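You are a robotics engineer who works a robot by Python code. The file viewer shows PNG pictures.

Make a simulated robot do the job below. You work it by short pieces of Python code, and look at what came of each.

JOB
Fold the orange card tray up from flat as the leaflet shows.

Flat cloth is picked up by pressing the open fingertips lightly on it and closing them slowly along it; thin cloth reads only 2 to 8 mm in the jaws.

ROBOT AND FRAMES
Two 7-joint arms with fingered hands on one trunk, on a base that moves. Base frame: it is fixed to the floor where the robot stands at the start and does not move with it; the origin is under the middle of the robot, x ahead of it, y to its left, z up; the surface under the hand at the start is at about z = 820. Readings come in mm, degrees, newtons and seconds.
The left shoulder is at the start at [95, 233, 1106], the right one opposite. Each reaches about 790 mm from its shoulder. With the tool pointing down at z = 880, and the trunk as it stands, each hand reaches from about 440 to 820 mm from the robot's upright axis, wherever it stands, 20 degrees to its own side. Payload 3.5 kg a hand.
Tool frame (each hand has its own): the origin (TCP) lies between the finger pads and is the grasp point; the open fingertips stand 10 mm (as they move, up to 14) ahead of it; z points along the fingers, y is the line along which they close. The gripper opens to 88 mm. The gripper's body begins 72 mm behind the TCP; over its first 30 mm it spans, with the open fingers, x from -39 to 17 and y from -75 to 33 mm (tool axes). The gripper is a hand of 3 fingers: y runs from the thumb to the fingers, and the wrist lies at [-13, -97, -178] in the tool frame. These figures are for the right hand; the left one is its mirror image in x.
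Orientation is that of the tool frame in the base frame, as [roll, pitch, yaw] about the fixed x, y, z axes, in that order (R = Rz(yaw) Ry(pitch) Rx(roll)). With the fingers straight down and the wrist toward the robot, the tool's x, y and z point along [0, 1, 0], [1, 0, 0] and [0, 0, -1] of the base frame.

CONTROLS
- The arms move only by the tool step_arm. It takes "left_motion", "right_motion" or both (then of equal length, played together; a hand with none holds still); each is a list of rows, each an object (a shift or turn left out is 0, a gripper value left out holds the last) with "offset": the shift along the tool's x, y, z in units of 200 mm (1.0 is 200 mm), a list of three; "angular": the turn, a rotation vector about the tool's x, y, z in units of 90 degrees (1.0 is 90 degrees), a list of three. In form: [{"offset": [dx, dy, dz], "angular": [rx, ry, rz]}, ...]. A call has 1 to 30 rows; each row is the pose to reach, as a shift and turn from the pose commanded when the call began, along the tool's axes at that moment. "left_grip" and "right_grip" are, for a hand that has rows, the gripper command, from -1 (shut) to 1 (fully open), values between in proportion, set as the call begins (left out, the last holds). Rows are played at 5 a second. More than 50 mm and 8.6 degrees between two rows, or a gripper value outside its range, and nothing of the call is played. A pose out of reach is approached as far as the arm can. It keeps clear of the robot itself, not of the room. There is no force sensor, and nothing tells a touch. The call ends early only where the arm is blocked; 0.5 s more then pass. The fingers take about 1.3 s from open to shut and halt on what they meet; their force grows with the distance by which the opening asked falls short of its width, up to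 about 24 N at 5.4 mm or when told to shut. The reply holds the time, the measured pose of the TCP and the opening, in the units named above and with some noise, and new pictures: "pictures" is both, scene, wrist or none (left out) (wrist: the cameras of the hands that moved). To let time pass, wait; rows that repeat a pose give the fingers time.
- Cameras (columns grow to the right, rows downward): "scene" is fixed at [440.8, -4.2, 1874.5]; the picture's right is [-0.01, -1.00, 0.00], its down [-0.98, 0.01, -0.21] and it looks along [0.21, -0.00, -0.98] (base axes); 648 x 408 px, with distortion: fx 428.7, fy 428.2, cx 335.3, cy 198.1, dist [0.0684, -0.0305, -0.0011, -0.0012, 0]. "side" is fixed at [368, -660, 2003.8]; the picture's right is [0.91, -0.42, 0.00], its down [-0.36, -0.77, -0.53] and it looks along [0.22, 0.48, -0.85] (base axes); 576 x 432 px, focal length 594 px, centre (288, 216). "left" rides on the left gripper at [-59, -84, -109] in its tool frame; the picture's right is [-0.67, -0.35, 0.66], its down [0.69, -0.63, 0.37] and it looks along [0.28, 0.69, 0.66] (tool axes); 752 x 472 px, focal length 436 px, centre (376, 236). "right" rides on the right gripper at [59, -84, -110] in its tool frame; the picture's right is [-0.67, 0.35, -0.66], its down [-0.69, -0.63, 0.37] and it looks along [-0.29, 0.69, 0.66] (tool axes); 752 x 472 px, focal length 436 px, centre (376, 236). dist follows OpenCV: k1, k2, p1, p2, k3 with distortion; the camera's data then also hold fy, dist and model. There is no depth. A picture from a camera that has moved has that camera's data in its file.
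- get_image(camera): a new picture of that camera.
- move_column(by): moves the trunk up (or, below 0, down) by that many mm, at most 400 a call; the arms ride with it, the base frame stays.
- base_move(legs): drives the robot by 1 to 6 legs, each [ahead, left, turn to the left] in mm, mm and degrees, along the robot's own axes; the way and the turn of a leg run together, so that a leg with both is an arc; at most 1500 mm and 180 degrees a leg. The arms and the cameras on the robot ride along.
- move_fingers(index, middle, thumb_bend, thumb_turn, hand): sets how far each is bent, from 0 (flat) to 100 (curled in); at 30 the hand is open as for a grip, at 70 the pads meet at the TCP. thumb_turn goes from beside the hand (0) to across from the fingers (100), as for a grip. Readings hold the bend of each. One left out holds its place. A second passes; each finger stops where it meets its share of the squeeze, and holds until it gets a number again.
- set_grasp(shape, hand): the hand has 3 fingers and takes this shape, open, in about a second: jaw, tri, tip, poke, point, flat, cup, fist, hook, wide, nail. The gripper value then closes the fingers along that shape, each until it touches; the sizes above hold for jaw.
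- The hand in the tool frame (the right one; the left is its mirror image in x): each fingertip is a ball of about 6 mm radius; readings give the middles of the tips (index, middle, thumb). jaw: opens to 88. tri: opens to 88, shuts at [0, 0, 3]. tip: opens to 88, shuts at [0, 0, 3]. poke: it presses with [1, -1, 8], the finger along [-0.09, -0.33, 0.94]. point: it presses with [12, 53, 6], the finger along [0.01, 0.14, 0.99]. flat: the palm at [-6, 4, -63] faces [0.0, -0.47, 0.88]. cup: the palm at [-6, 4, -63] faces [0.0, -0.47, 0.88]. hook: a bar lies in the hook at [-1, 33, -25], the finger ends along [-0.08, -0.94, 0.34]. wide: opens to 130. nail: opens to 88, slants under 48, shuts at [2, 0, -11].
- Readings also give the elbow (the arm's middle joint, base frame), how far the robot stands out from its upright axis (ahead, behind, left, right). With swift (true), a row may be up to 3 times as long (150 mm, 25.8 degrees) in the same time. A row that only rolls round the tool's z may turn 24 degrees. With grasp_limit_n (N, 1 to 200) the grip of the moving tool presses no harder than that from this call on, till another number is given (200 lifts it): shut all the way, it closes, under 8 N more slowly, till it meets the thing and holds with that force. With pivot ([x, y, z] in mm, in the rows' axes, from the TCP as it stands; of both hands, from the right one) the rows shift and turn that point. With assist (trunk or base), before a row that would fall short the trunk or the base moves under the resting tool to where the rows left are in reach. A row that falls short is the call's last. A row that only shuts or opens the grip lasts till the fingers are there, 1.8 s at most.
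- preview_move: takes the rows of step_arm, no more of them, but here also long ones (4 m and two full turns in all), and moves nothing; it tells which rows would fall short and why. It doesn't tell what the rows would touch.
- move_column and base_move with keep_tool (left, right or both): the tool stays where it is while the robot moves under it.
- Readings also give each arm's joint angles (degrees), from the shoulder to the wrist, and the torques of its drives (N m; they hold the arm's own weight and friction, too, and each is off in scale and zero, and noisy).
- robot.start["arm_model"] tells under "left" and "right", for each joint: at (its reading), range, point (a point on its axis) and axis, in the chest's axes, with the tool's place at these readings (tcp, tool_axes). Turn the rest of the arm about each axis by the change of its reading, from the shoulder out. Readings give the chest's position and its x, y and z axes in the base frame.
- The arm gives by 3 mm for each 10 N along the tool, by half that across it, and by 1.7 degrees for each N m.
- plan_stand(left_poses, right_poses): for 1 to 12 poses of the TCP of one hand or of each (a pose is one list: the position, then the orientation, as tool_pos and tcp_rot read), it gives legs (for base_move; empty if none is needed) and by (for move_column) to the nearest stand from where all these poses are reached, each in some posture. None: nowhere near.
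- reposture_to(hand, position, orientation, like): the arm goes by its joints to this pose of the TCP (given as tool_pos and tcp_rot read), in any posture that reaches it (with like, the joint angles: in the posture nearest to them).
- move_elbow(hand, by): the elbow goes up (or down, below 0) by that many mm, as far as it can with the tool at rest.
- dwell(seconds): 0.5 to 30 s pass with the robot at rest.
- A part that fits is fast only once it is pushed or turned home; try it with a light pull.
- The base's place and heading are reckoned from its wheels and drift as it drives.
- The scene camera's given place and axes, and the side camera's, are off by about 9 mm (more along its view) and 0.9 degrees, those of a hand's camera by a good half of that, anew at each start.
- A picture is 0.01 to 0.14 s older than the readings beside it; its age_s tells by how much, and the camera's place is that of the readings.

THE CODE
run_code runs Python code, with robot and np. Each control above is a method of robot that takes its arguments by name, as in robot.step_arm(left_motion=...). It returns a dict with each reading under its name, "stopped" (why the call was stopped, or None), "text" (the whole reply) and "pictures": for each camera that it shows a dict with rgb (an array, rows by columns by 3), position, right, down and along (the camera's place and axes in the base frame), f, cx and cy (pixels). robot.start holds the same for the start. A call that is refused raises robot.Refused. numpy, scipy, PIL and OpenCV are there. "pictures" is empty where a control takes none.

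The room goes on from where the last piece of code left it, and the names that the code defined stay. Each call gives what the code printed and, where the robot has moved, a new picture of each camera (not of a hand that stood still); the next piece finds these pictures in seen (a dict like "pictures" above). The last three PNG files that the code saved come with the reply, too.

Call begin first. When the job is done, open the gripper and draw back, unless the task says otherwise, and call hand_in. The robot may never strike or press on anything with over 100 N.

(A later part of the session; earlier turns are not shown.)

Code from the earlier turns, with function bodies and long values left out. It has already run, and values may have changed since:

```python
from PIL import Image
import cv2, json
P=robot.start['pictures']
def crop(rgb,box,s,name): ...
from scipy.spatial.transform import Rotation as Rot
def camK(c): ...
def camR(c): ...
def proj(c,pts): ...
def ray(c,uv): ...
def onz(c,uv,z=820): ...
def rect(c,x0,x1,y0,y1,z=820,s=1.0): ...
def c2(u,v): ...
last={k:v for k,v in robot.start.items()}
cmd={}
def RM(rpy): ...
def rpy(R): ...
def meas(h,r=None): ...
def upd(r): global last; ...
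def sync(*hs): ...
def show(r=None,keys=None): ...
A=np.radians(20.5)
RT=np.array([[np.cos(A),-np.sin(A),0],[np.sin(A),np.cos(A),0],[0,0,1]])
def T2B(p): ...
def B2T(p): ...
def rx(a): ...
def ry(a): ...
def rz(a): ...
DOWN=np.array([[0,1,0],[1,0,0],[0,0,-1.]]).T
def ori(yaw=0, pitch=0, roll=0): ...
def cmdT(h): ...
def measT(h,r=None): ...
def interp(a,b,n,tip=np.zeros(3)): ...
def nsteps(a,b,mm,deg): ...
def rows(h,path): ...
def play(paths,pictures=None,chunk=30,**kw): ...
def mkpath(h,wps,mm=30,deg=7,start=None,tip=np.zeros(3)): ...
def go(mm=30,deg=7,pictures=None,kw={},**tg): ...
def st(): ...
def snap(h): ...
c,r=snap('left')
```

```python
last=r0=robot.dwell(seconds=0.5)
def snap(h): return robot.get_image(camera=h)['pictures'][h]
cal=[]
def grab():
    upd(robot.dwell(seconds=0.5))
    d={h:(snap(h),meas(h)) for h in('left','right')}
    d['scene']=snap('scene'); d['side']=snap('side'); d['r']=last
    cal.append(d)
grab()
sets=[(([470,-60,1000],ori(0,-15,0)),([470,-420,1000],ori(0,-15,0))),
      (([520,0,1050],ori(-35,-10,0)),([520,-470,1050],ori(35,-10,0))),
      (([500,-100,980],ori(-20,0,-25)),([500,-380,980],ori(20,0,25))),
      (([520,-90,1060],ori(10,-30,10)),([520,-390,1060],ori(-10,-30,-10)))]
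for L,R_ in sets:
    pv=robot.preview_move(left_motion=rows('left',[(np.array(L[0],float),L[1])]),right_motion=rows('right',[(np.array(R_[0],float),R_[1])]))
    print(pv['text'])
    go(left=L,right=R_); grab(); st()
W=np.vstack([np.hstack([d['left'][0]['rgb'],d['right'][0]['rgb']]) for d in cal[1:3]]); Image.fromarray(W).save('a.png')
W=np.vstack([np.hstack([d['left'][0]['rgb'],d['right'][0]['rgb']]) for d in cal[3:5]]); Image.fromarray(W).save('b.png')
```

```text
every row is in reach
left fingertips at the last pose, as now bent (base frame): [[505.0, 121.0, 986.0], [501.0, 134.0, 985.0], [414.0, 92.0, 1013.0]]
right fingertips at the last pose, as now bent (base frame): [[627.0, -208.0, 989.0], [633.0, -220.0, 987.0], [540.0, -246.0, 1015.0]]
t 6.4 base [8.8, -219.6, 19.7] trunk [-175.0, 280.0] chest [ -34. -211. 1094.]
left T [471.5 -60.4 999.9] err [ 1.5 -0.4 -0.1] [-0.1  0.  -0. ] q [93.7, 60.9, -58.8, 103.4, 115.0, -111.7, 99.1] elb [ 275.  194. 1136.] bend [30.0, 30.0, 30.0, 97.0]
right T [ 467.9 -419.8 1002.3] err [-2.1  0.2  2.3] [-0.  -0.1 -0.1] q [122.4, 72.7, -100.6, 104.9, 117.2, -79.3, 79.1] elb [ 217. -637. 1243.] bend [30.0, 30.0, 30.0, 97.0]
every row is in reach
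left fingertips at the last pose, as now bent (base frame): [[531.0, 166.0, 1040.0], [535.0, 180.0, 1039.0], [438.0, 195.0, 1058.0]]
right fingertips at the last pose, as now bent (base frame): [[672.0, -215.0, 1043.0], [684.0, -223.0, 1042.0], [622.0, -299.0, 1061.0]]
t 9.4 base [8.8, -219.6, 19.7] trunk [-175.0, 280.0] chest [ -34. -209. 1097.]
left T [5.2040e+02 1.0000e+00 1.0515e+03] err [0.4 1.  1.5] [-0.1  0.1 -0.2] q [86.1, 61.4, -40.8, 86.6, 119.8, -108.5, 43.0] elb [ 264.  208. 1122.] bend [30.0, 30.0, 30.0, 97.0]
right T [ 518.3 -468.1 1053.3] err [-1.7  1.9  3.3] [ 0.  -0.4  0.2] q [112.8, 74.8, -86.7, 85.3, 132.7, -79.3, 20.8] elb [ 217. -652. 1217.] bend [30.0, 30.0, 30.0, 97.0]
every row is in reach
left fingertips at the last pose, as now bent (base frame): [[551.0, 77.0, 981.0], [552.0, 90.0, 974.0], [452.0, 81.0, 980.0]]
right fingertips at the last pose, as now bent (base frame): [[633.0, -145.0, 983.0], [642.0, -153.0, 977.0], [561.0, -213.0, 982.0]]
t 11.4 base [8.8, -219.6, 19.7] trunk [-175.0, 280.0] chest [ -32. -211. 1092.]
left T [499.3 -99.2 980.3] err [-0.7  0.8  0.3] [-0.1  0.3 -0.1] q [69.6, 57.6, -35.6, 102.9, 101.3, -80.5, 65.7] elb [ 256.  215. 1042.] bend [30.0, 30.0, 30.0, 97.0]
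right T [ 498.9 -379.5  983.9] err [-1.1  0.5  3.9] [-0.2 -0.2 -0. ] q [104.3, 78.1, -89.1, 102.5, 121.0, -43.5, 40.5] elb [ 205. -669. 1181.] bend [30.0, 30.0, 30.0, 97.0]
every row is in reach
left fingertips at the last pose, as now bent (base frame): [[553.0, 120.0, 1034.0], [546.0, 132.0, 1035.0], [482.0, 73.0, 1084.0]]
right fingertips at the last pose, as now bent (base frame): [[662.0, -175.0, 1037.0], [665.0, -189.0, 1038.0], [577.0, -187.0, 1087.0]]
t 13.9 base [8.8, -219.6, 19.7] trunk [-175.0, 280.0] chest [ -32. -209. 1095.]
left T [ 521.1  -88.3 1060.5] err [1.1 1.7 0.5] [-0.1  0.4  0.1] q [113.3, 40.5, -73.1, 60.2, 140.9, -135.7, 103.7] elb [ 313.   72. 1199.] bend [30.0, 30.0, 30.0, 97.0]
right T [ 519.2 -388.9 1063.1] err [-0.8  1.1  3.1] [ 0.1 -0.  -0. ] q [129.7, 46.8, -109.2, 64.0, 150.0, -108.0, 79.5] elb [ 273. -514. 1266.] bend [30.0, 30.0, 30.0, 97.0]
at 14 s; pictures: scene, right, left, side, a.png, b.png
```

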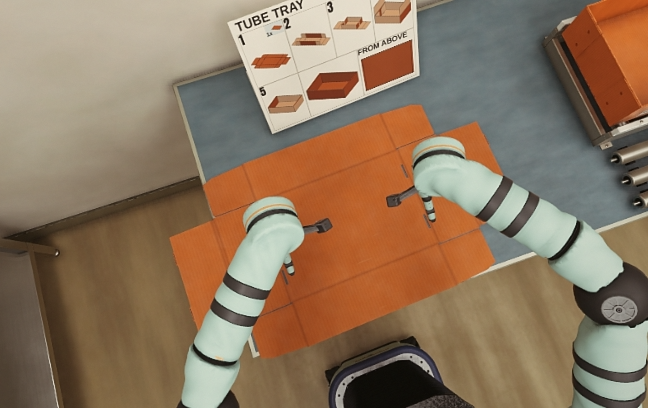

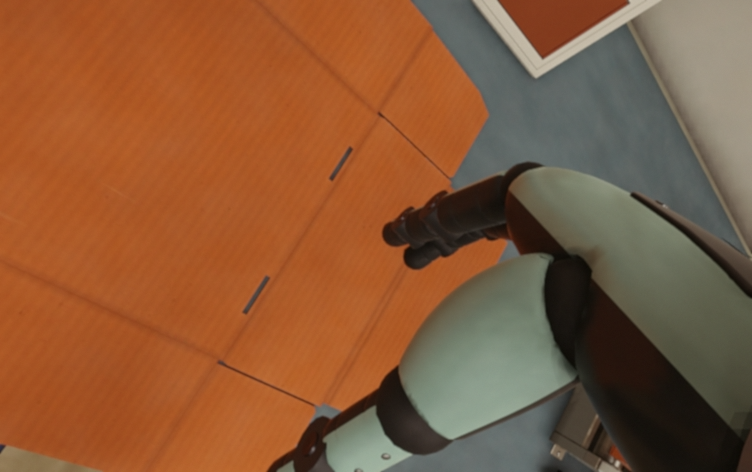

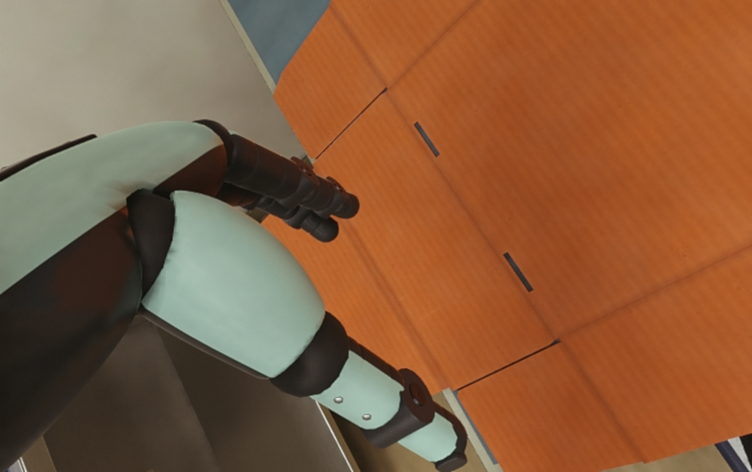

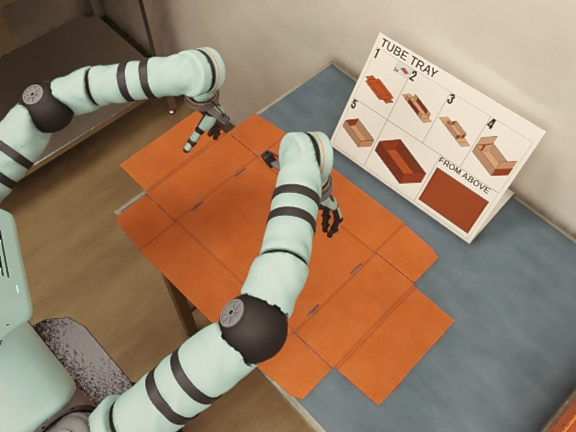

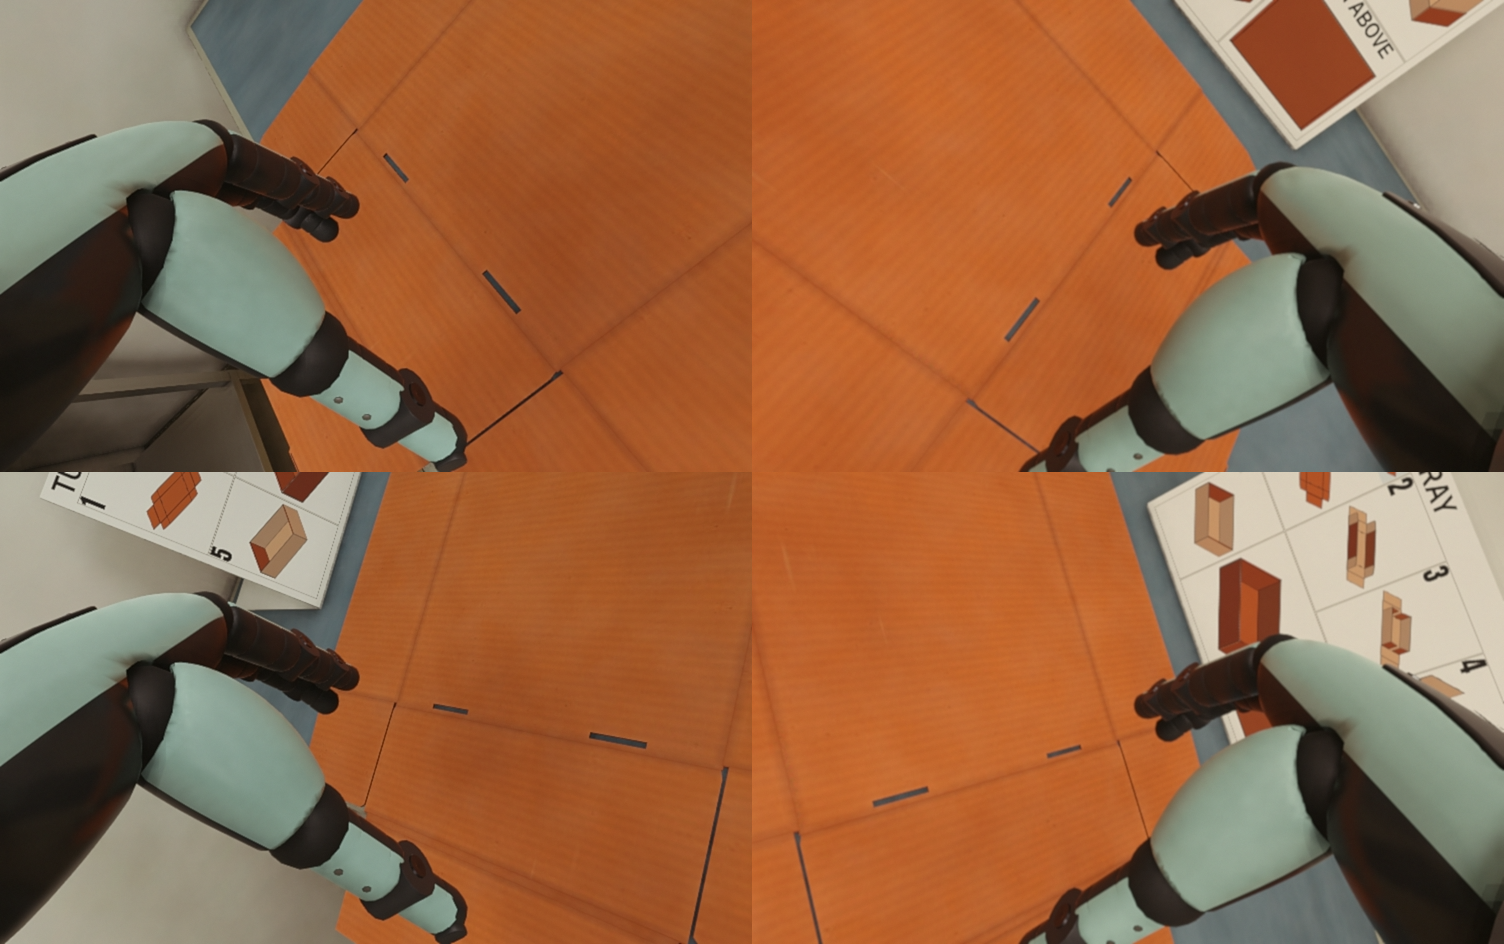

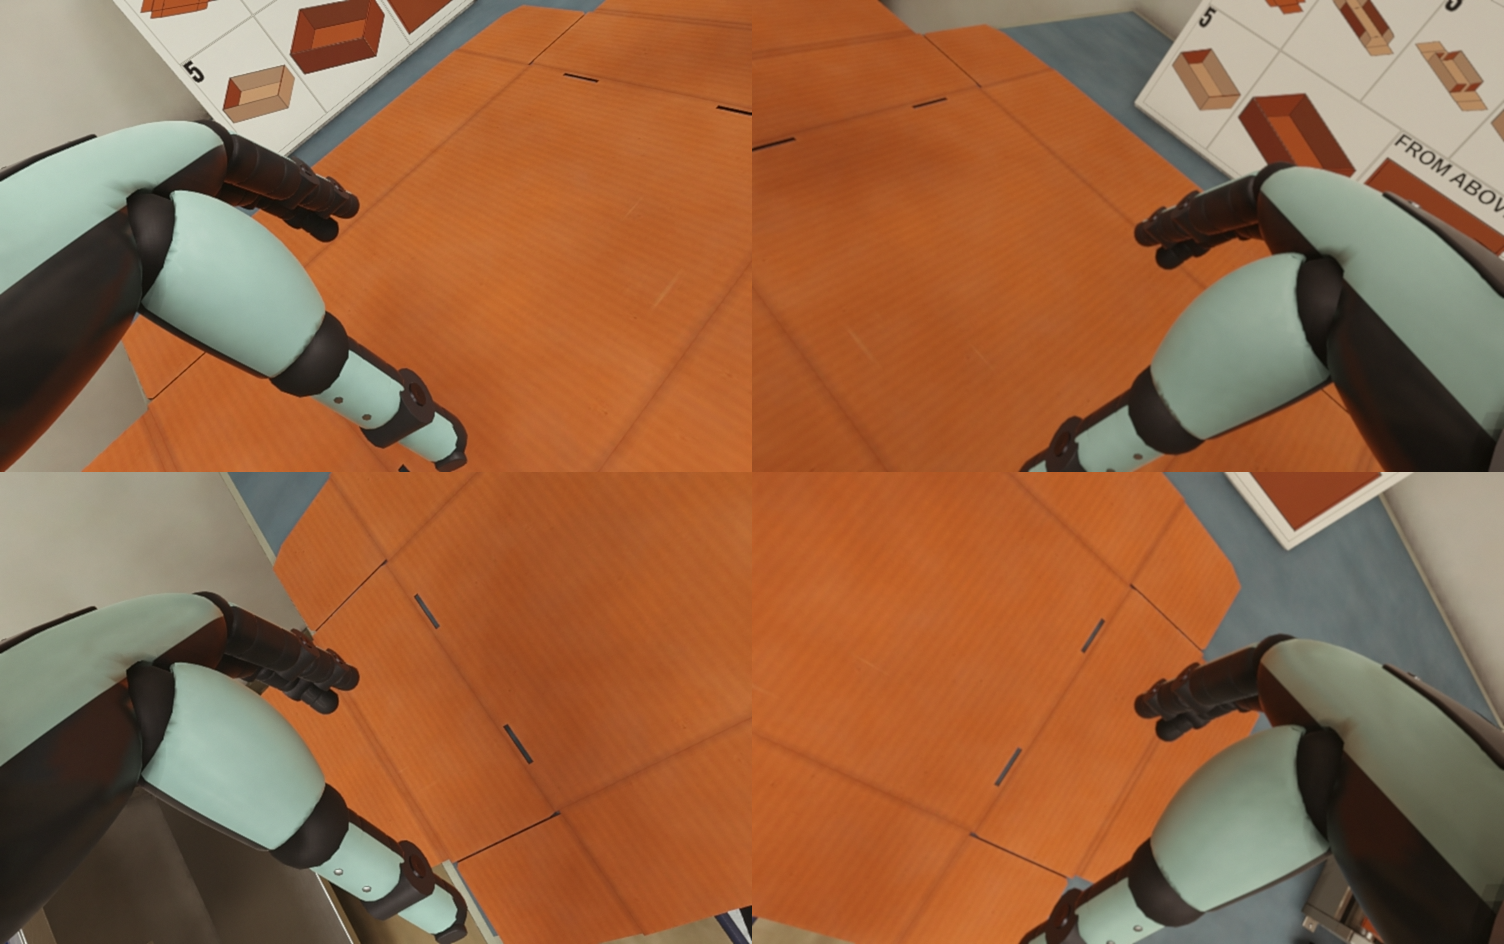

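```python
from scipy.optimize import least_squares
from scipy import ndimage as ndi
def slotc(rgb,uv,rad):
    im=rgb.astype(float); m=(im[...,0]-im[...,2])/(im[...,0]+im[...,2]+20)
    u,v=int(round(uv[0])),int(round(uv[1])); y0=max(0,v-rad);x0=max(0,u-rad)
    w=m[y0:v+rad+1,x0:u+rad+1]; bg=np.median(w); d=bg-w
    lab,n=ndi.label(d>0.4*d[max(0,v-y0-4):v-y0+5,max(0,u-x0-4):u-x0+5].max(),np.ones((3,3)))
    yy,xx=np.nonzero(lab); i=np.argmin((yy+y0-v)**2+(xx+x0-u)**2); L=lab==lab[yy[i],xx[i]]
    cy,cx=ndi.center_of_mass(d*L); return np.array([cx+x0,cy+y0])
O=[]
S={0:{'left':{'FL':(489,223),'NL':(580,324)},'right':{'FR':(268,239),'NR':(182,348)}},
1:{'left':{'FL':(396,168),'NL':(502,292)},'right':{'FR':(368,192),'NR':(270,320)}},
2:{'left':{'FL':(450,237),'NL':(618,268)},'right':{'FR':(312,279),'NR':(149,324)}},
3:{'left':{'FR':(581,77)},'right':{'FL':(178,102)}},
4:{'left':{'FL':(427,139),'NL':(518,272)},'right':{'FR':(341,163),'NR':(256,295)}}}
for i,a in S.items():
    for h,b in a.items():
        for n,uv in b.items(): O.append((i,h,n,slotc(cal[i][h][0]['rgb'],uv,36),1.0))
M={0:{'left':{'sFL':(458,193),'sNL':(633,393),'lBL':(455,76)},'right':{'sFR':(299,207),'sNR':(133,421),'lBR':(420,202),'lTR':(587,51)}},
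1:{'left':{'sFL':(357,129),'sNL':(561,372)},'right':{'sFR':(405,152),'sNR':(216,401),'lBR':(545,149)}},
2:{'left':{'sFL':(396,231),'sNL':(726,296),'lBL':(321,136),'lTL':(39,24)},'right':{'sFR':(366,269),'sNR':(45,360),'lBL':(396,33)}},
3:{'left':{'sFR':(529,64)},'right':{'sFL':(229,87),'lBL':(383,102)}},
4:{'left':{'sFL':(387,89),'sNL':(559,341)},'right':{'sFR':(379,113),'sNR':(218,361),'lBR':(536,78)}}}
for i,a in M.items():
    for h,b in a.items():
        for n,uv in b.items(): O.append((i,h,n,np.array(uv,float)-0.3,0.6))
# fixed cameras
sc=cal[0]['scene']; sd=cal[0]['side']
for n,uv in {'FL':(265.5,224),'NL':(284.5,277),'FR':(404,171),'NR':(427,220.5)}.items(): O.append((0,'scene',n,slotc(sc['rgb'],uv,9),2))
for n,uv in {'FL':(239.5,172),'NL':(196.5,206),'FR':(356,269),'NR':(313,310)}.items(): O.append((0,'side',n,slotc(sd['rgb'],uv,9),2))
for n,uv in {'sFL':c2(371,428),'sFR':c2(864,241),'sNL':c2(498,781),'sNR':c2(1013,575),'lBL':(215+343/6-.5,805/6-.5),'lBR':(215+1229/6-.5,453/6-.5),'lTL':(215+73/6-.5,134/6-.5)}.items(): O.append((0,'scene',n,np.array(uv),1.5))
for n,uv in {'lBL':(43,620),'lBR':(750,1120),'lTL':(299,60),'lTR':(1132,557)}.items(): O.append((0,'side',n,np.array([320+uv[0]/5-.5,20+uv[1]/5-.5]),1.5))
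names=sorted(set(o[2] for o in O))
def corr(c,x):
    R=camR(c); d=dict(c)
    d['position']=np.array(c['position'])+R.T@x[:3]
    R2=Rot.from_rotvec(np.radians(x[3:6])).as_matrix()@R
    d['right'],d['down'],d['along']=R2; return d
def getc(i,h): return cal[i][h][0] if h in('left','right') else cal[i][h]
def tri(cs):
    Aa=np.zeros((3,3));b=np.zeros(3)
    for c,uv in cs:
        v=ray(c,uv);Mx=np.eye(3)-np.outer(v,v);Aa+=Mx;b+=Mx@np.array(c['position'])
    return np.linalg.solve(Aa,b)
X0=np.array([tri([(getc(o[0],o[1]),o[3]) for o in O if o[2]==n]) for n in names])
cams=['left','right','scene','side']
flat=[i for i,n in enumerate(names) if not n.startswith('l')]
def res(x):
    C=dict(zip(cams,x[:24].reshape(4,6))); X=x[24:].reshape(-1,3); out=[]
    for i,h,n,uv,w in O: out+=list(w*(proj(corr(getc(i,h),C[h]),X[names.index(n)])[0]-uv))
    for h in cams:
        s=(4,.5) if h in('left','right') else (10,.9)
        out+=list(C[h][:3]/s[0])+list(C[h][3:]/s[1])
    out+=list((X[flat,2]-X[flat,2].mean())/0.7)
    return np.array(out)
sol=least_squares(res,np.r_[np.zeros(24),X0.ravel()],loss='soft_l1')
CC=dict(zip(cams,sol.x[:24].reshape(4,6))); X=sol.x[24:].reshape(-1,3)
np.set_printoptions(suppress=True,linewidth=170)
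for h in cams: print(h,CC[h].round(2))
for n,x in zip(names,X): print(n,B2T(x).round(1))
rr=res(sol.x)[:2*len(O)].reshape(-1,2); print(np.sqrt((rr**2).mean()),np.abs(rr).max())
for h in('left','right'):
    c,(p,R)=cal[0][h]
    print(h,proj(corr(c,CC[h]),np.array(cal[0]['r'][h+'_fingertips'])@R.T+p).round(0),proj(c,np.array(cal[0]['r'][h+'_fingertips'])@R.T+p).round(0))
```

```text
left [ 1.11  5.86 -3.66  0.27  0.09 -0.04]
right [-0.58 -2.29  2.17 -0.3   0.11 -0.43]
scene [ 1.03  1.46  2.96 -0.29 -0.01  0.24]
side [1.63 2.1  4.01 0.08 0.27 0.18]
FL [630.6 -60.1 822. ]
FR [ 633.9 -433.6  821.1]
NL [492.  -61.2 821.6]
NR [ 495.4 -434.6  821.2]
lBL [ 846.9 -153.5  825.3]
lBR [ 861.9 -573.8  826.7]
lTL [ 995.5 -149.8 1087.9]
lTR [1012.  -568.6 1085.5]
sFL [693.5 -55.5 821.8]
sFR [ 696.5 -438.2  821.5]
sNL [429.3 -57.  821.7]
sNR [ 434.4 -439.2  821.5]
0.6937876422015882 4.080033769545437
left [[349. 209.]
 [329. 231.]
 [450. 443.]] [[351. 225.]
 [330. 246.]
 [456. 476.]]
right [[402. 227.]
 [421. 249.]
 [298. 472.]] [[400. 219.]
 [418. 241.]
 [295. 456.]]
at 14 s; pictures: none, as the robot has not moved
```

```python
from PIL import ImageDraw
def cam(h):
    c=corr(snap(h),CC[h]); return c
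def projT(c,pts): return proj(c,T2B(np.atleast_2d(pts)))
def onzT(c,uv,z=821.5): return B2T(onz(c,uv,z))
def rectT(c,u0,u1,v0,v1,z=821.5,s=1.0,grid=50):
    us=u1-np.arange(int((u1-u0)*s))/s; vs=v1-np.arange(int((v1-v0)*s))/s
    V,U=np.meshgrid(vs,us)
    pts=T2B(np.stack([U.ravel(),V.ravel(),np.full(U.size,z)],1))
    uv=proj(c,pts).astype(np.float32); uv[(pts-c['position'])@np.array(c['along'])<1]=-10
    im=Image.fromarray(cv2.remap(c['rgb'],uv[:,0].reshape(U.shape),uv[:,1].reshape(U.shape),cv2.INTER_CUBIC))
    if grid:
        d=ImageDraw.Draw(im)
        for u in range(int(np.ceil(u0/grid))*grid,u1+1,grid):
            d.text((2,(u1-u)*s-5),str(u),fill=(255,255,0))
            for v in range(int(np.ceil(v0/grid))*grid,v1+1,grid):
                x,y=(v1-v)*s,(u1-u)*s; d.line([x-3,y,x+3,y],fill=(0,255,255)); d.line([x,y-3,x,y+3],fill=(0,255,255))
        for v in range(int(np.ceil(v0/grid))*grid,v1+1,grid): d.text(((v1-v)*s-10,2),str(v),fill=(255,255,0))
    return im
rectT(corr(cal[0]['scene'],CC['scene']),280,900,-720,220,s=1.6).save('a.png')
rectT(corr(cal[4]['left'][0],CC['left']),300,820,-200,200,s=2.5).save('b.png')
rectT(corr(cal[4]['right'][0],CC['right']),300,820,-700,-300,s=2.5).save('c.png')
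```

```text
at 14 s; pictures: a.png, b.png, c.png
```

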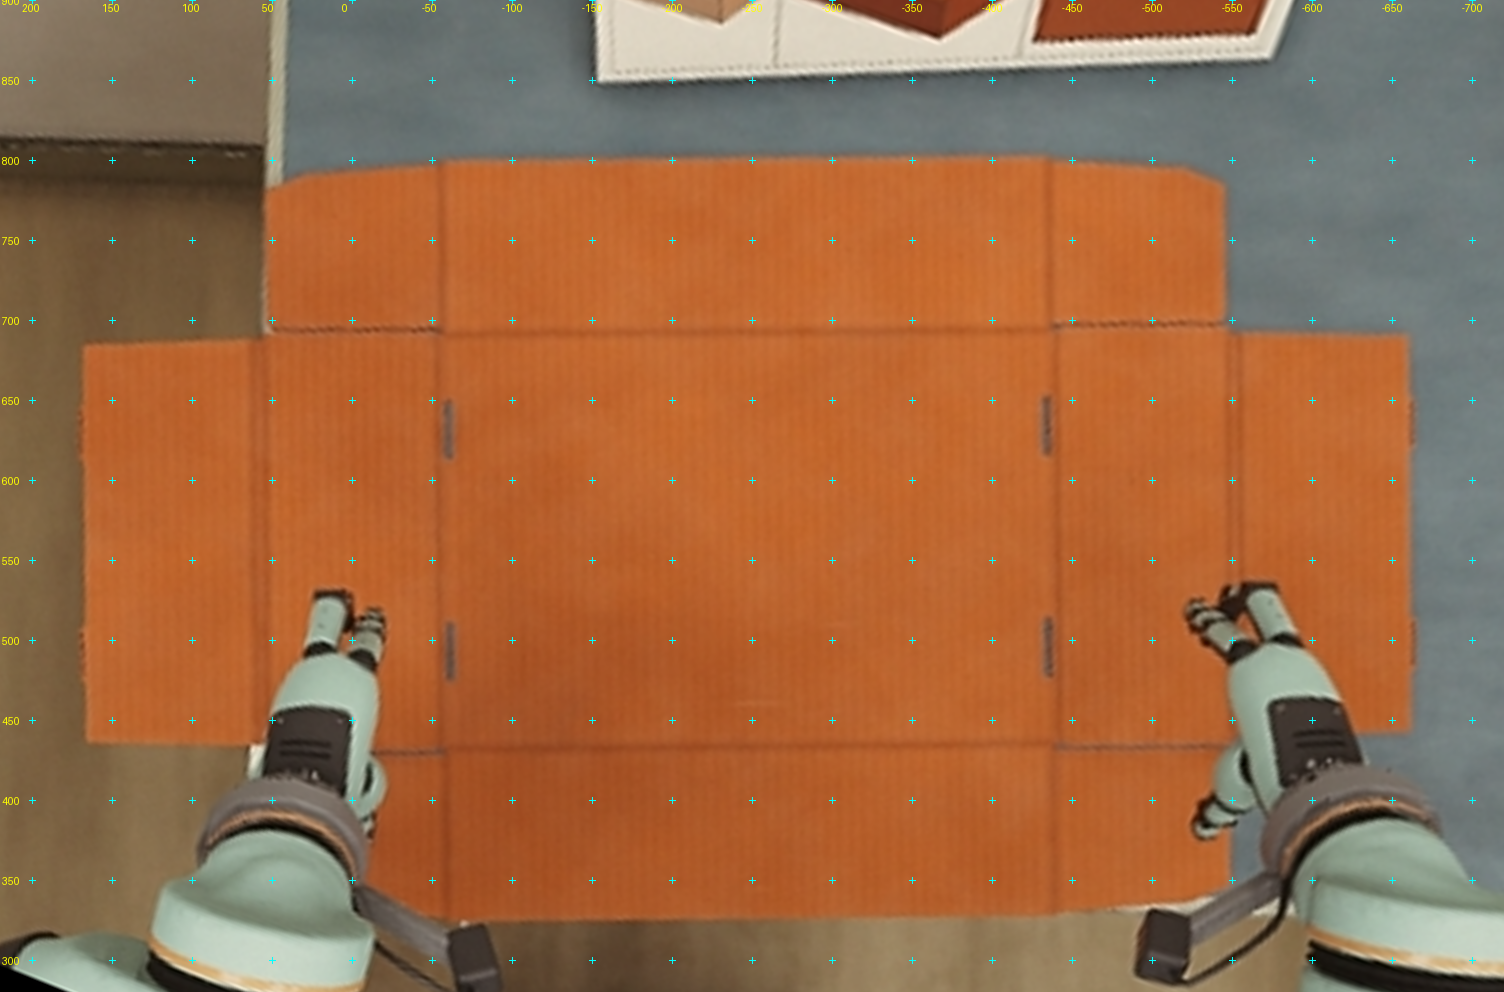

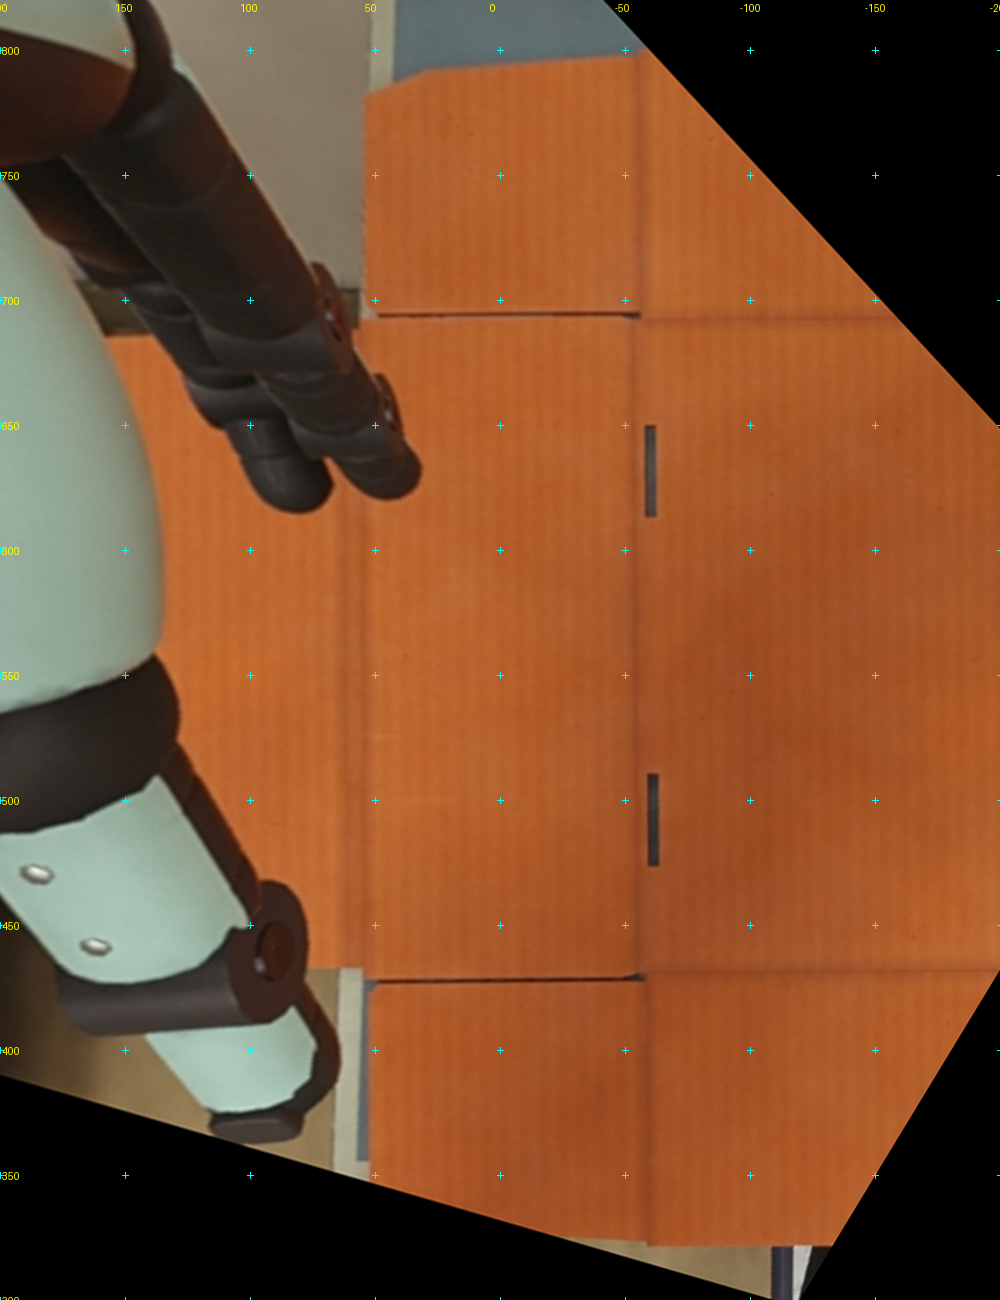

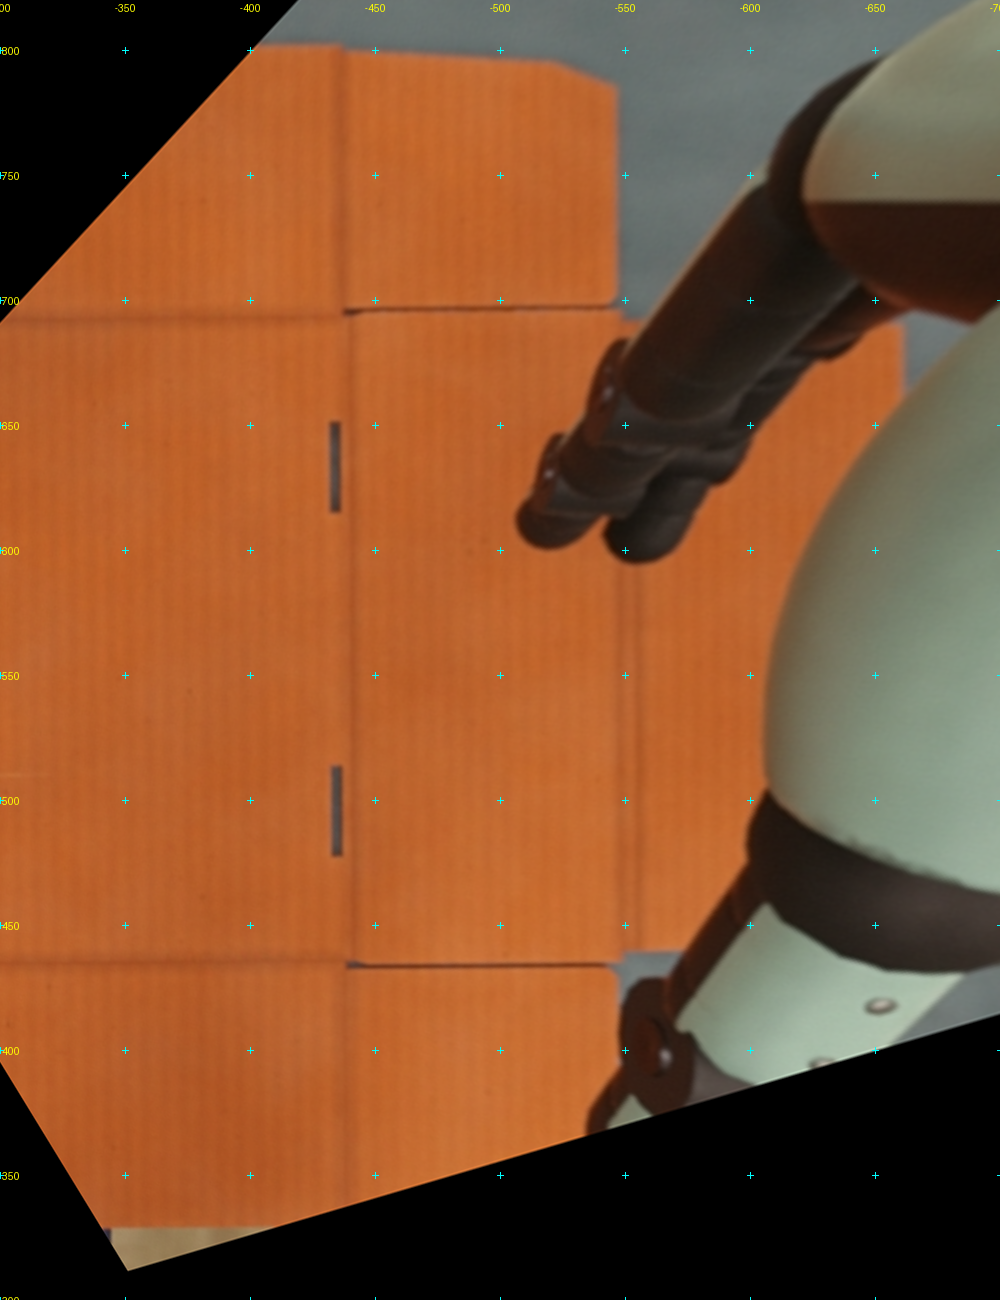

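```python
def prev(**tg):
    a={h+'_motion':rows(h,[(np.array(w[0],float),w[1]) for w in (ws if isinstance(ws,list) else [ws])]) for h,ws in tg.items()}
    t=robot.preview_move(**a)['text']; print([l for l in t.split('\n') if 'fingertips at' not in l]); return t.startswith('every row')
L=([470,-130,1040],ori(-80,35,0)); R_=([500,-420,960],ori(0,0,0))
if prev(left=L,right=R_):
    go(left=L,right=R_); st()
def toolview(c,h,plane='x',val=0,s=2.0,rng=((-200,120),(-260,30))):
    p,R=meas(h)
    a=rng[0][0]+np.arange(int((rng[0][1]-rng[0][0])*s))/s; b=rng[1][0]+np.arange(int((rng[1][1]-rng[1][0])*s))/s
    Aa,Bb=np.meshgrid(a,b); o=np.full(Aa.size,val)
    q=np.stack([o,Aa.ravel(),Bb.ravel()],1) if plane=='x' else np.stack([Aa.ravel(),o,Bb.ravel()],1)
    uv=proj(c,q@R.T+p).astype(np.float32)
    im=Image.fromarray(cv2.remap(c['rgb'],uv[:,0].reshape(Aa.shape),uv[:,1].reshape(Aa.shape),cv2.INTER_CUBIC)); d=ImageDraw.Draw(im)
    for y in range(-200,121,20):
        for z in range(-260,31,20):
            x_,y_=(y-rng[0][0])*s,(z-rng[1][0])*s; d.ellipse([x_-1,y_-1,x_+1,y_+1],fill=(255,0,0) if (y==0 or z==0) else (0,0,255))
            if y==rng[0][0]: d.text((2,y_),str(z),fill=(255,255,0))
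        d.text(((y-rng[0][0])*s,2),str(y),fill=(255,255,0))
    return im
ims=[]
for sh in ['jaw','point','poke','flat']:
    upd(robot.set_grasp(shape=sh,hand='right')); print(sh,last['right_bend'],last['right_fingertips'])
    c=cam('left'); ims.append(np.array(toolview(c,'right')))
print(meas('right')[1].T@(c['position']-meas('right')[0]))
Image.fromarray(np.vstack([np.hstack(ims[:2]),np.hstack(ims[2:])])).save('a.png')
```

```text
['every row is in reach']
t 17.6 base [8.8, -219.6, 19.7] trunk [-175.0, 280.0] chest [ -33. -210. 1095.]
left T [ 469.2 -127.4 1041.2] err [-0.8  2.6  1.2] [-0.3 -0.1  0.1] q [57.4, 39.8, -8.7, 99.1, 123.7, -84.4, -8.1] elb [249. 169. 956.] bend [30.0, 30.0, 30.0, 97.0]
right T [ 498.8 -418.6  962.5] err [-1.2  1.4  2.5] [0.1 0.1 0.1] q [120.8, 72.8, -108.0, 111.9, 87.9, -62.4, 90.3] elb [ 217. -638. 1234.] bend [30.0, 30.0, 30.0, 97.0]
jaw [30.0, 30.0, 30.0, 97.0] [[5.0, 48.7, 1.5], [-8.5, 49.6, 3.3], [0.3, -50.0, 1.3]]
point [26.0, 96.0, 96.0, 56.0] [[10.6, 53.0, 1.6], [-8.2, -5.5, -43.2], [16.0, 28.7, -22.9]]
poke [67.0, 92.0, 100.0, 93.0] [[1.4, 4.6, 3.9], [-8.0, -3.3, -38.4], [9.6, 0.6, -32.8]]
flat [3.0, 1.0, 35.0, 25.0] [[8.6, 77.3, -17.1], [-10.0, 86.6, -13.8], [36.4, 45.1, -38.0]]
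[ 415.48598279 -108.95775426 -115.40651966]
at 23 s; pictures: scene, right, left, side, a.png
```

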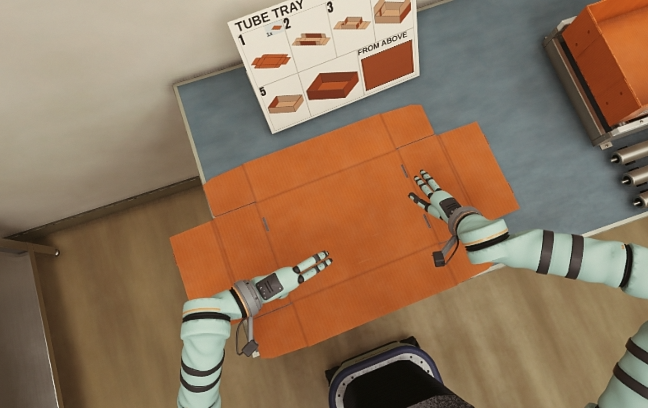

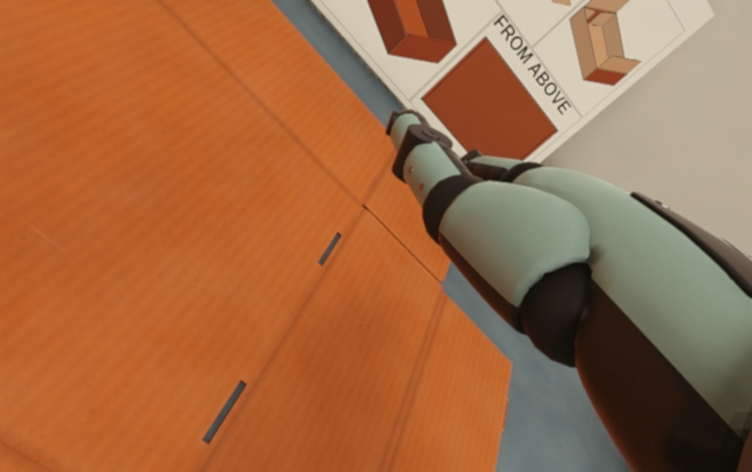

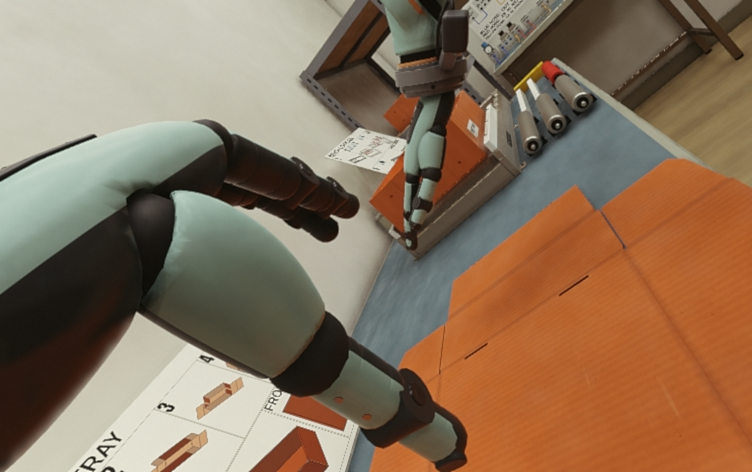

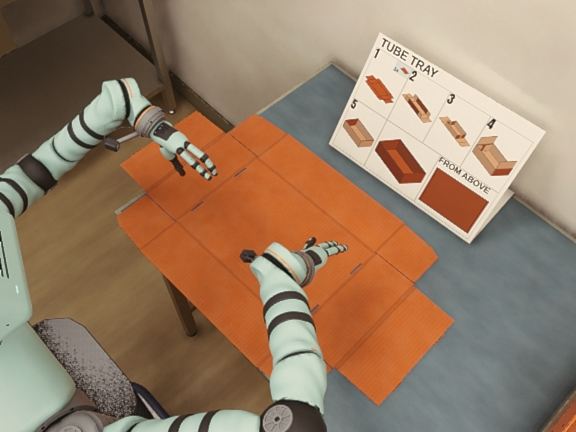

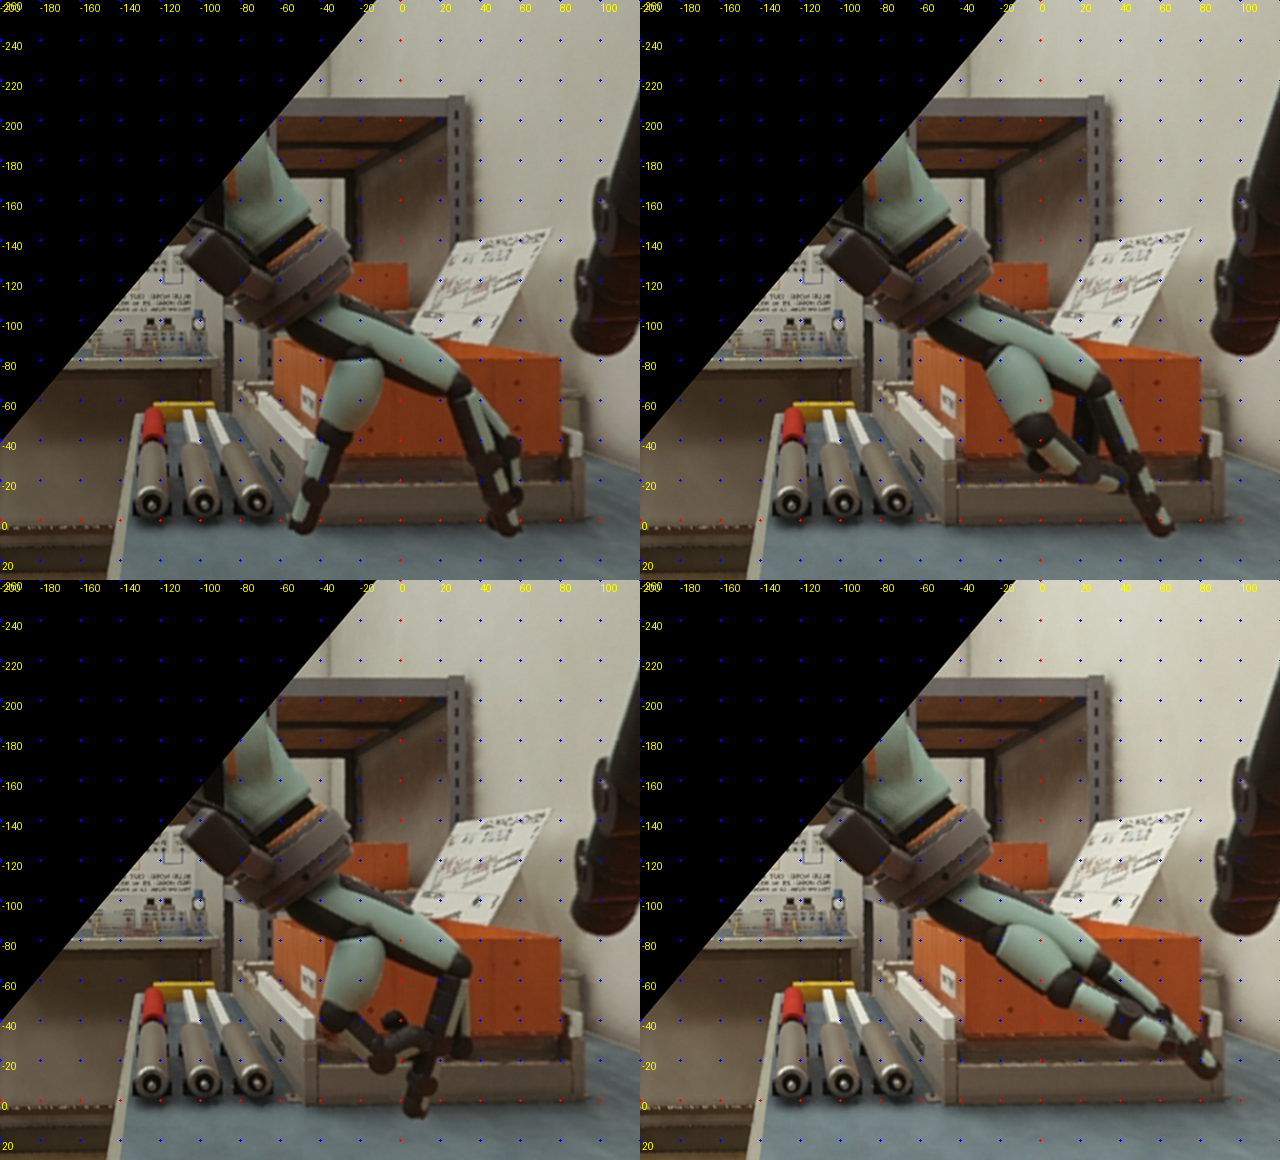

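```python
FT=[];ims=[]
for b in [0,10,20,30,40,50,60,70]:
    upd(robot.move_fingers(index=b,middle=b,thumb_bend=b,thumb_turn=97,hand='right')); upd(robot.dwell(seconds=0.5))
    print(b,last['right_bend'],last['right_fingertips'],last['right_opening']); FT.append((last['right_bend'],last['right_fingertips']))
    if b in(0,20,50): ims.append(np.array(toolview(cam('left'),'right',rng=((-120,120),(-180,30)))))
for a in [(0,0,0,0),(80,80,0,0),(100,100,0,0),(30,30,30,0)]:
    upd(robot.move_fingers(index=a[0],middle=a[1],thumb_bend=a[2],thumb_turn=a[3],hand='right')); upd(robot.dwell(seconds=0.5))
    print(a,last['right_bend'],last['right_fingertips']); FT.append((last['right_bend'],last['right_fingertips']))
    ims.append(np.array(toolview(cam('left'),'right',rng=((-120,120),(-180,30)))))
for sh in['wide','hook']:
    upd(robot.set_grasp(shape=sh,hand='right')); upd(robot.dwell(seconds=0.5)); print(sh,last['right_bend'],last['right_fingertips'])
    ims.append(np.array(toolview(cam('left'),'right',rng=((-120,120),(-180,30)))))
Image.fromarray(np.vstack([np.hstack(ims[i:i+3]) for i in(0,3,6)])).save('a.png')
```

```text
0 [0.0, 0.0, 3.0, 52.0] [[9.9, 80.8, -21.6], [-8.7, 89.2, -16.3], [55.0, -62.8, -21.7]] 135.3
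10 [10.0, 10.0, 13.0, 93.0] [[7.0, 72.1, -10.9], [-9.2, 77.7, -7.1], [5.2, -63.0, -4.2]] 119.9
20 [19.0, 20.0, 20.0, 95.0] [[6.7, 60.7, -2.9], [-9.5, 65.5, -0.2], [5.0, -57.5, -2.0]] 104.1
30 [31.0, 30.0, 29.0, 95.0] [[4.9, 49.7, 2.4], [-8.6, 50.6, 2.6], [4.0, -51.0, 1.1]] 84.7
40 [33.0, 40.0, 40.0, 96.0] [[5.7, 46.4, 3.7], [-8.6, 38.8, 1.8], [4.3, -41.2, 2.1]] 71.9
50 [50.0, 50.0, 50.0, 97.0] [[5.1, 28.0, 4.1], [-9.3, 27.6, 4.1], [3.9, -29.5, 2.8]] 42.1
60 [60.0, 60.0, 57.0, 98.0] [[5.2, 16.5, 3.9], [-8.4, 17.6, 3.3], [3.6, -19.6, 3.9]] 20.5
70 [69.0, 70.0, 69.0, 100.0] [[4.9, 5.6, 3.3], [-8.8, 6.1, 3.8], [3.1, -8.0, 2.2]] 0.1
(0, 0, 0, 0) [25.0, 7.0, 2.0, 52.0] [[7.0, 55.1, -0.1], [-8.2, 80.5, -8.1], [56.1, -62.4, -21.7]]
(80, 80, 0, 0) [76.0, 73.0, 5.0, 5.0] [[3.8, -4.7, -4.0], [-8.4, 1.7, -3.4], [89.7, -39.2, -72.5]]
(100, 100, 0, 0) [91.0, 95.0, 0.0, 3.0] [[2.8, -14.0, -34.5], [-8.1, -13.1, -41.2], [90.1, -38.9, -76.2]]
(30, 30, 30, 0) [60.0, 47.0, 30.0, 1.0] [[4.7, 20.2, -0.6], [-9.1, 34.0, -1.4], [90.5, -24.6, -67.9]]
wide [13.0, 15.0, 0.0, 100.0] [[4.7, 70.2, -12.5], [-9.0, 70.7, -11.0], [-0.4, -71.4, -13.5]]
hook [59.0, 53.0, 76.0, 13.0] [[6.6, 27.4, -14.1], [-8.2, 30.5, -9.6], [41.3, 41.0, -35.2]]
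at 45 s; pictures: scene, right, side, a.png
```

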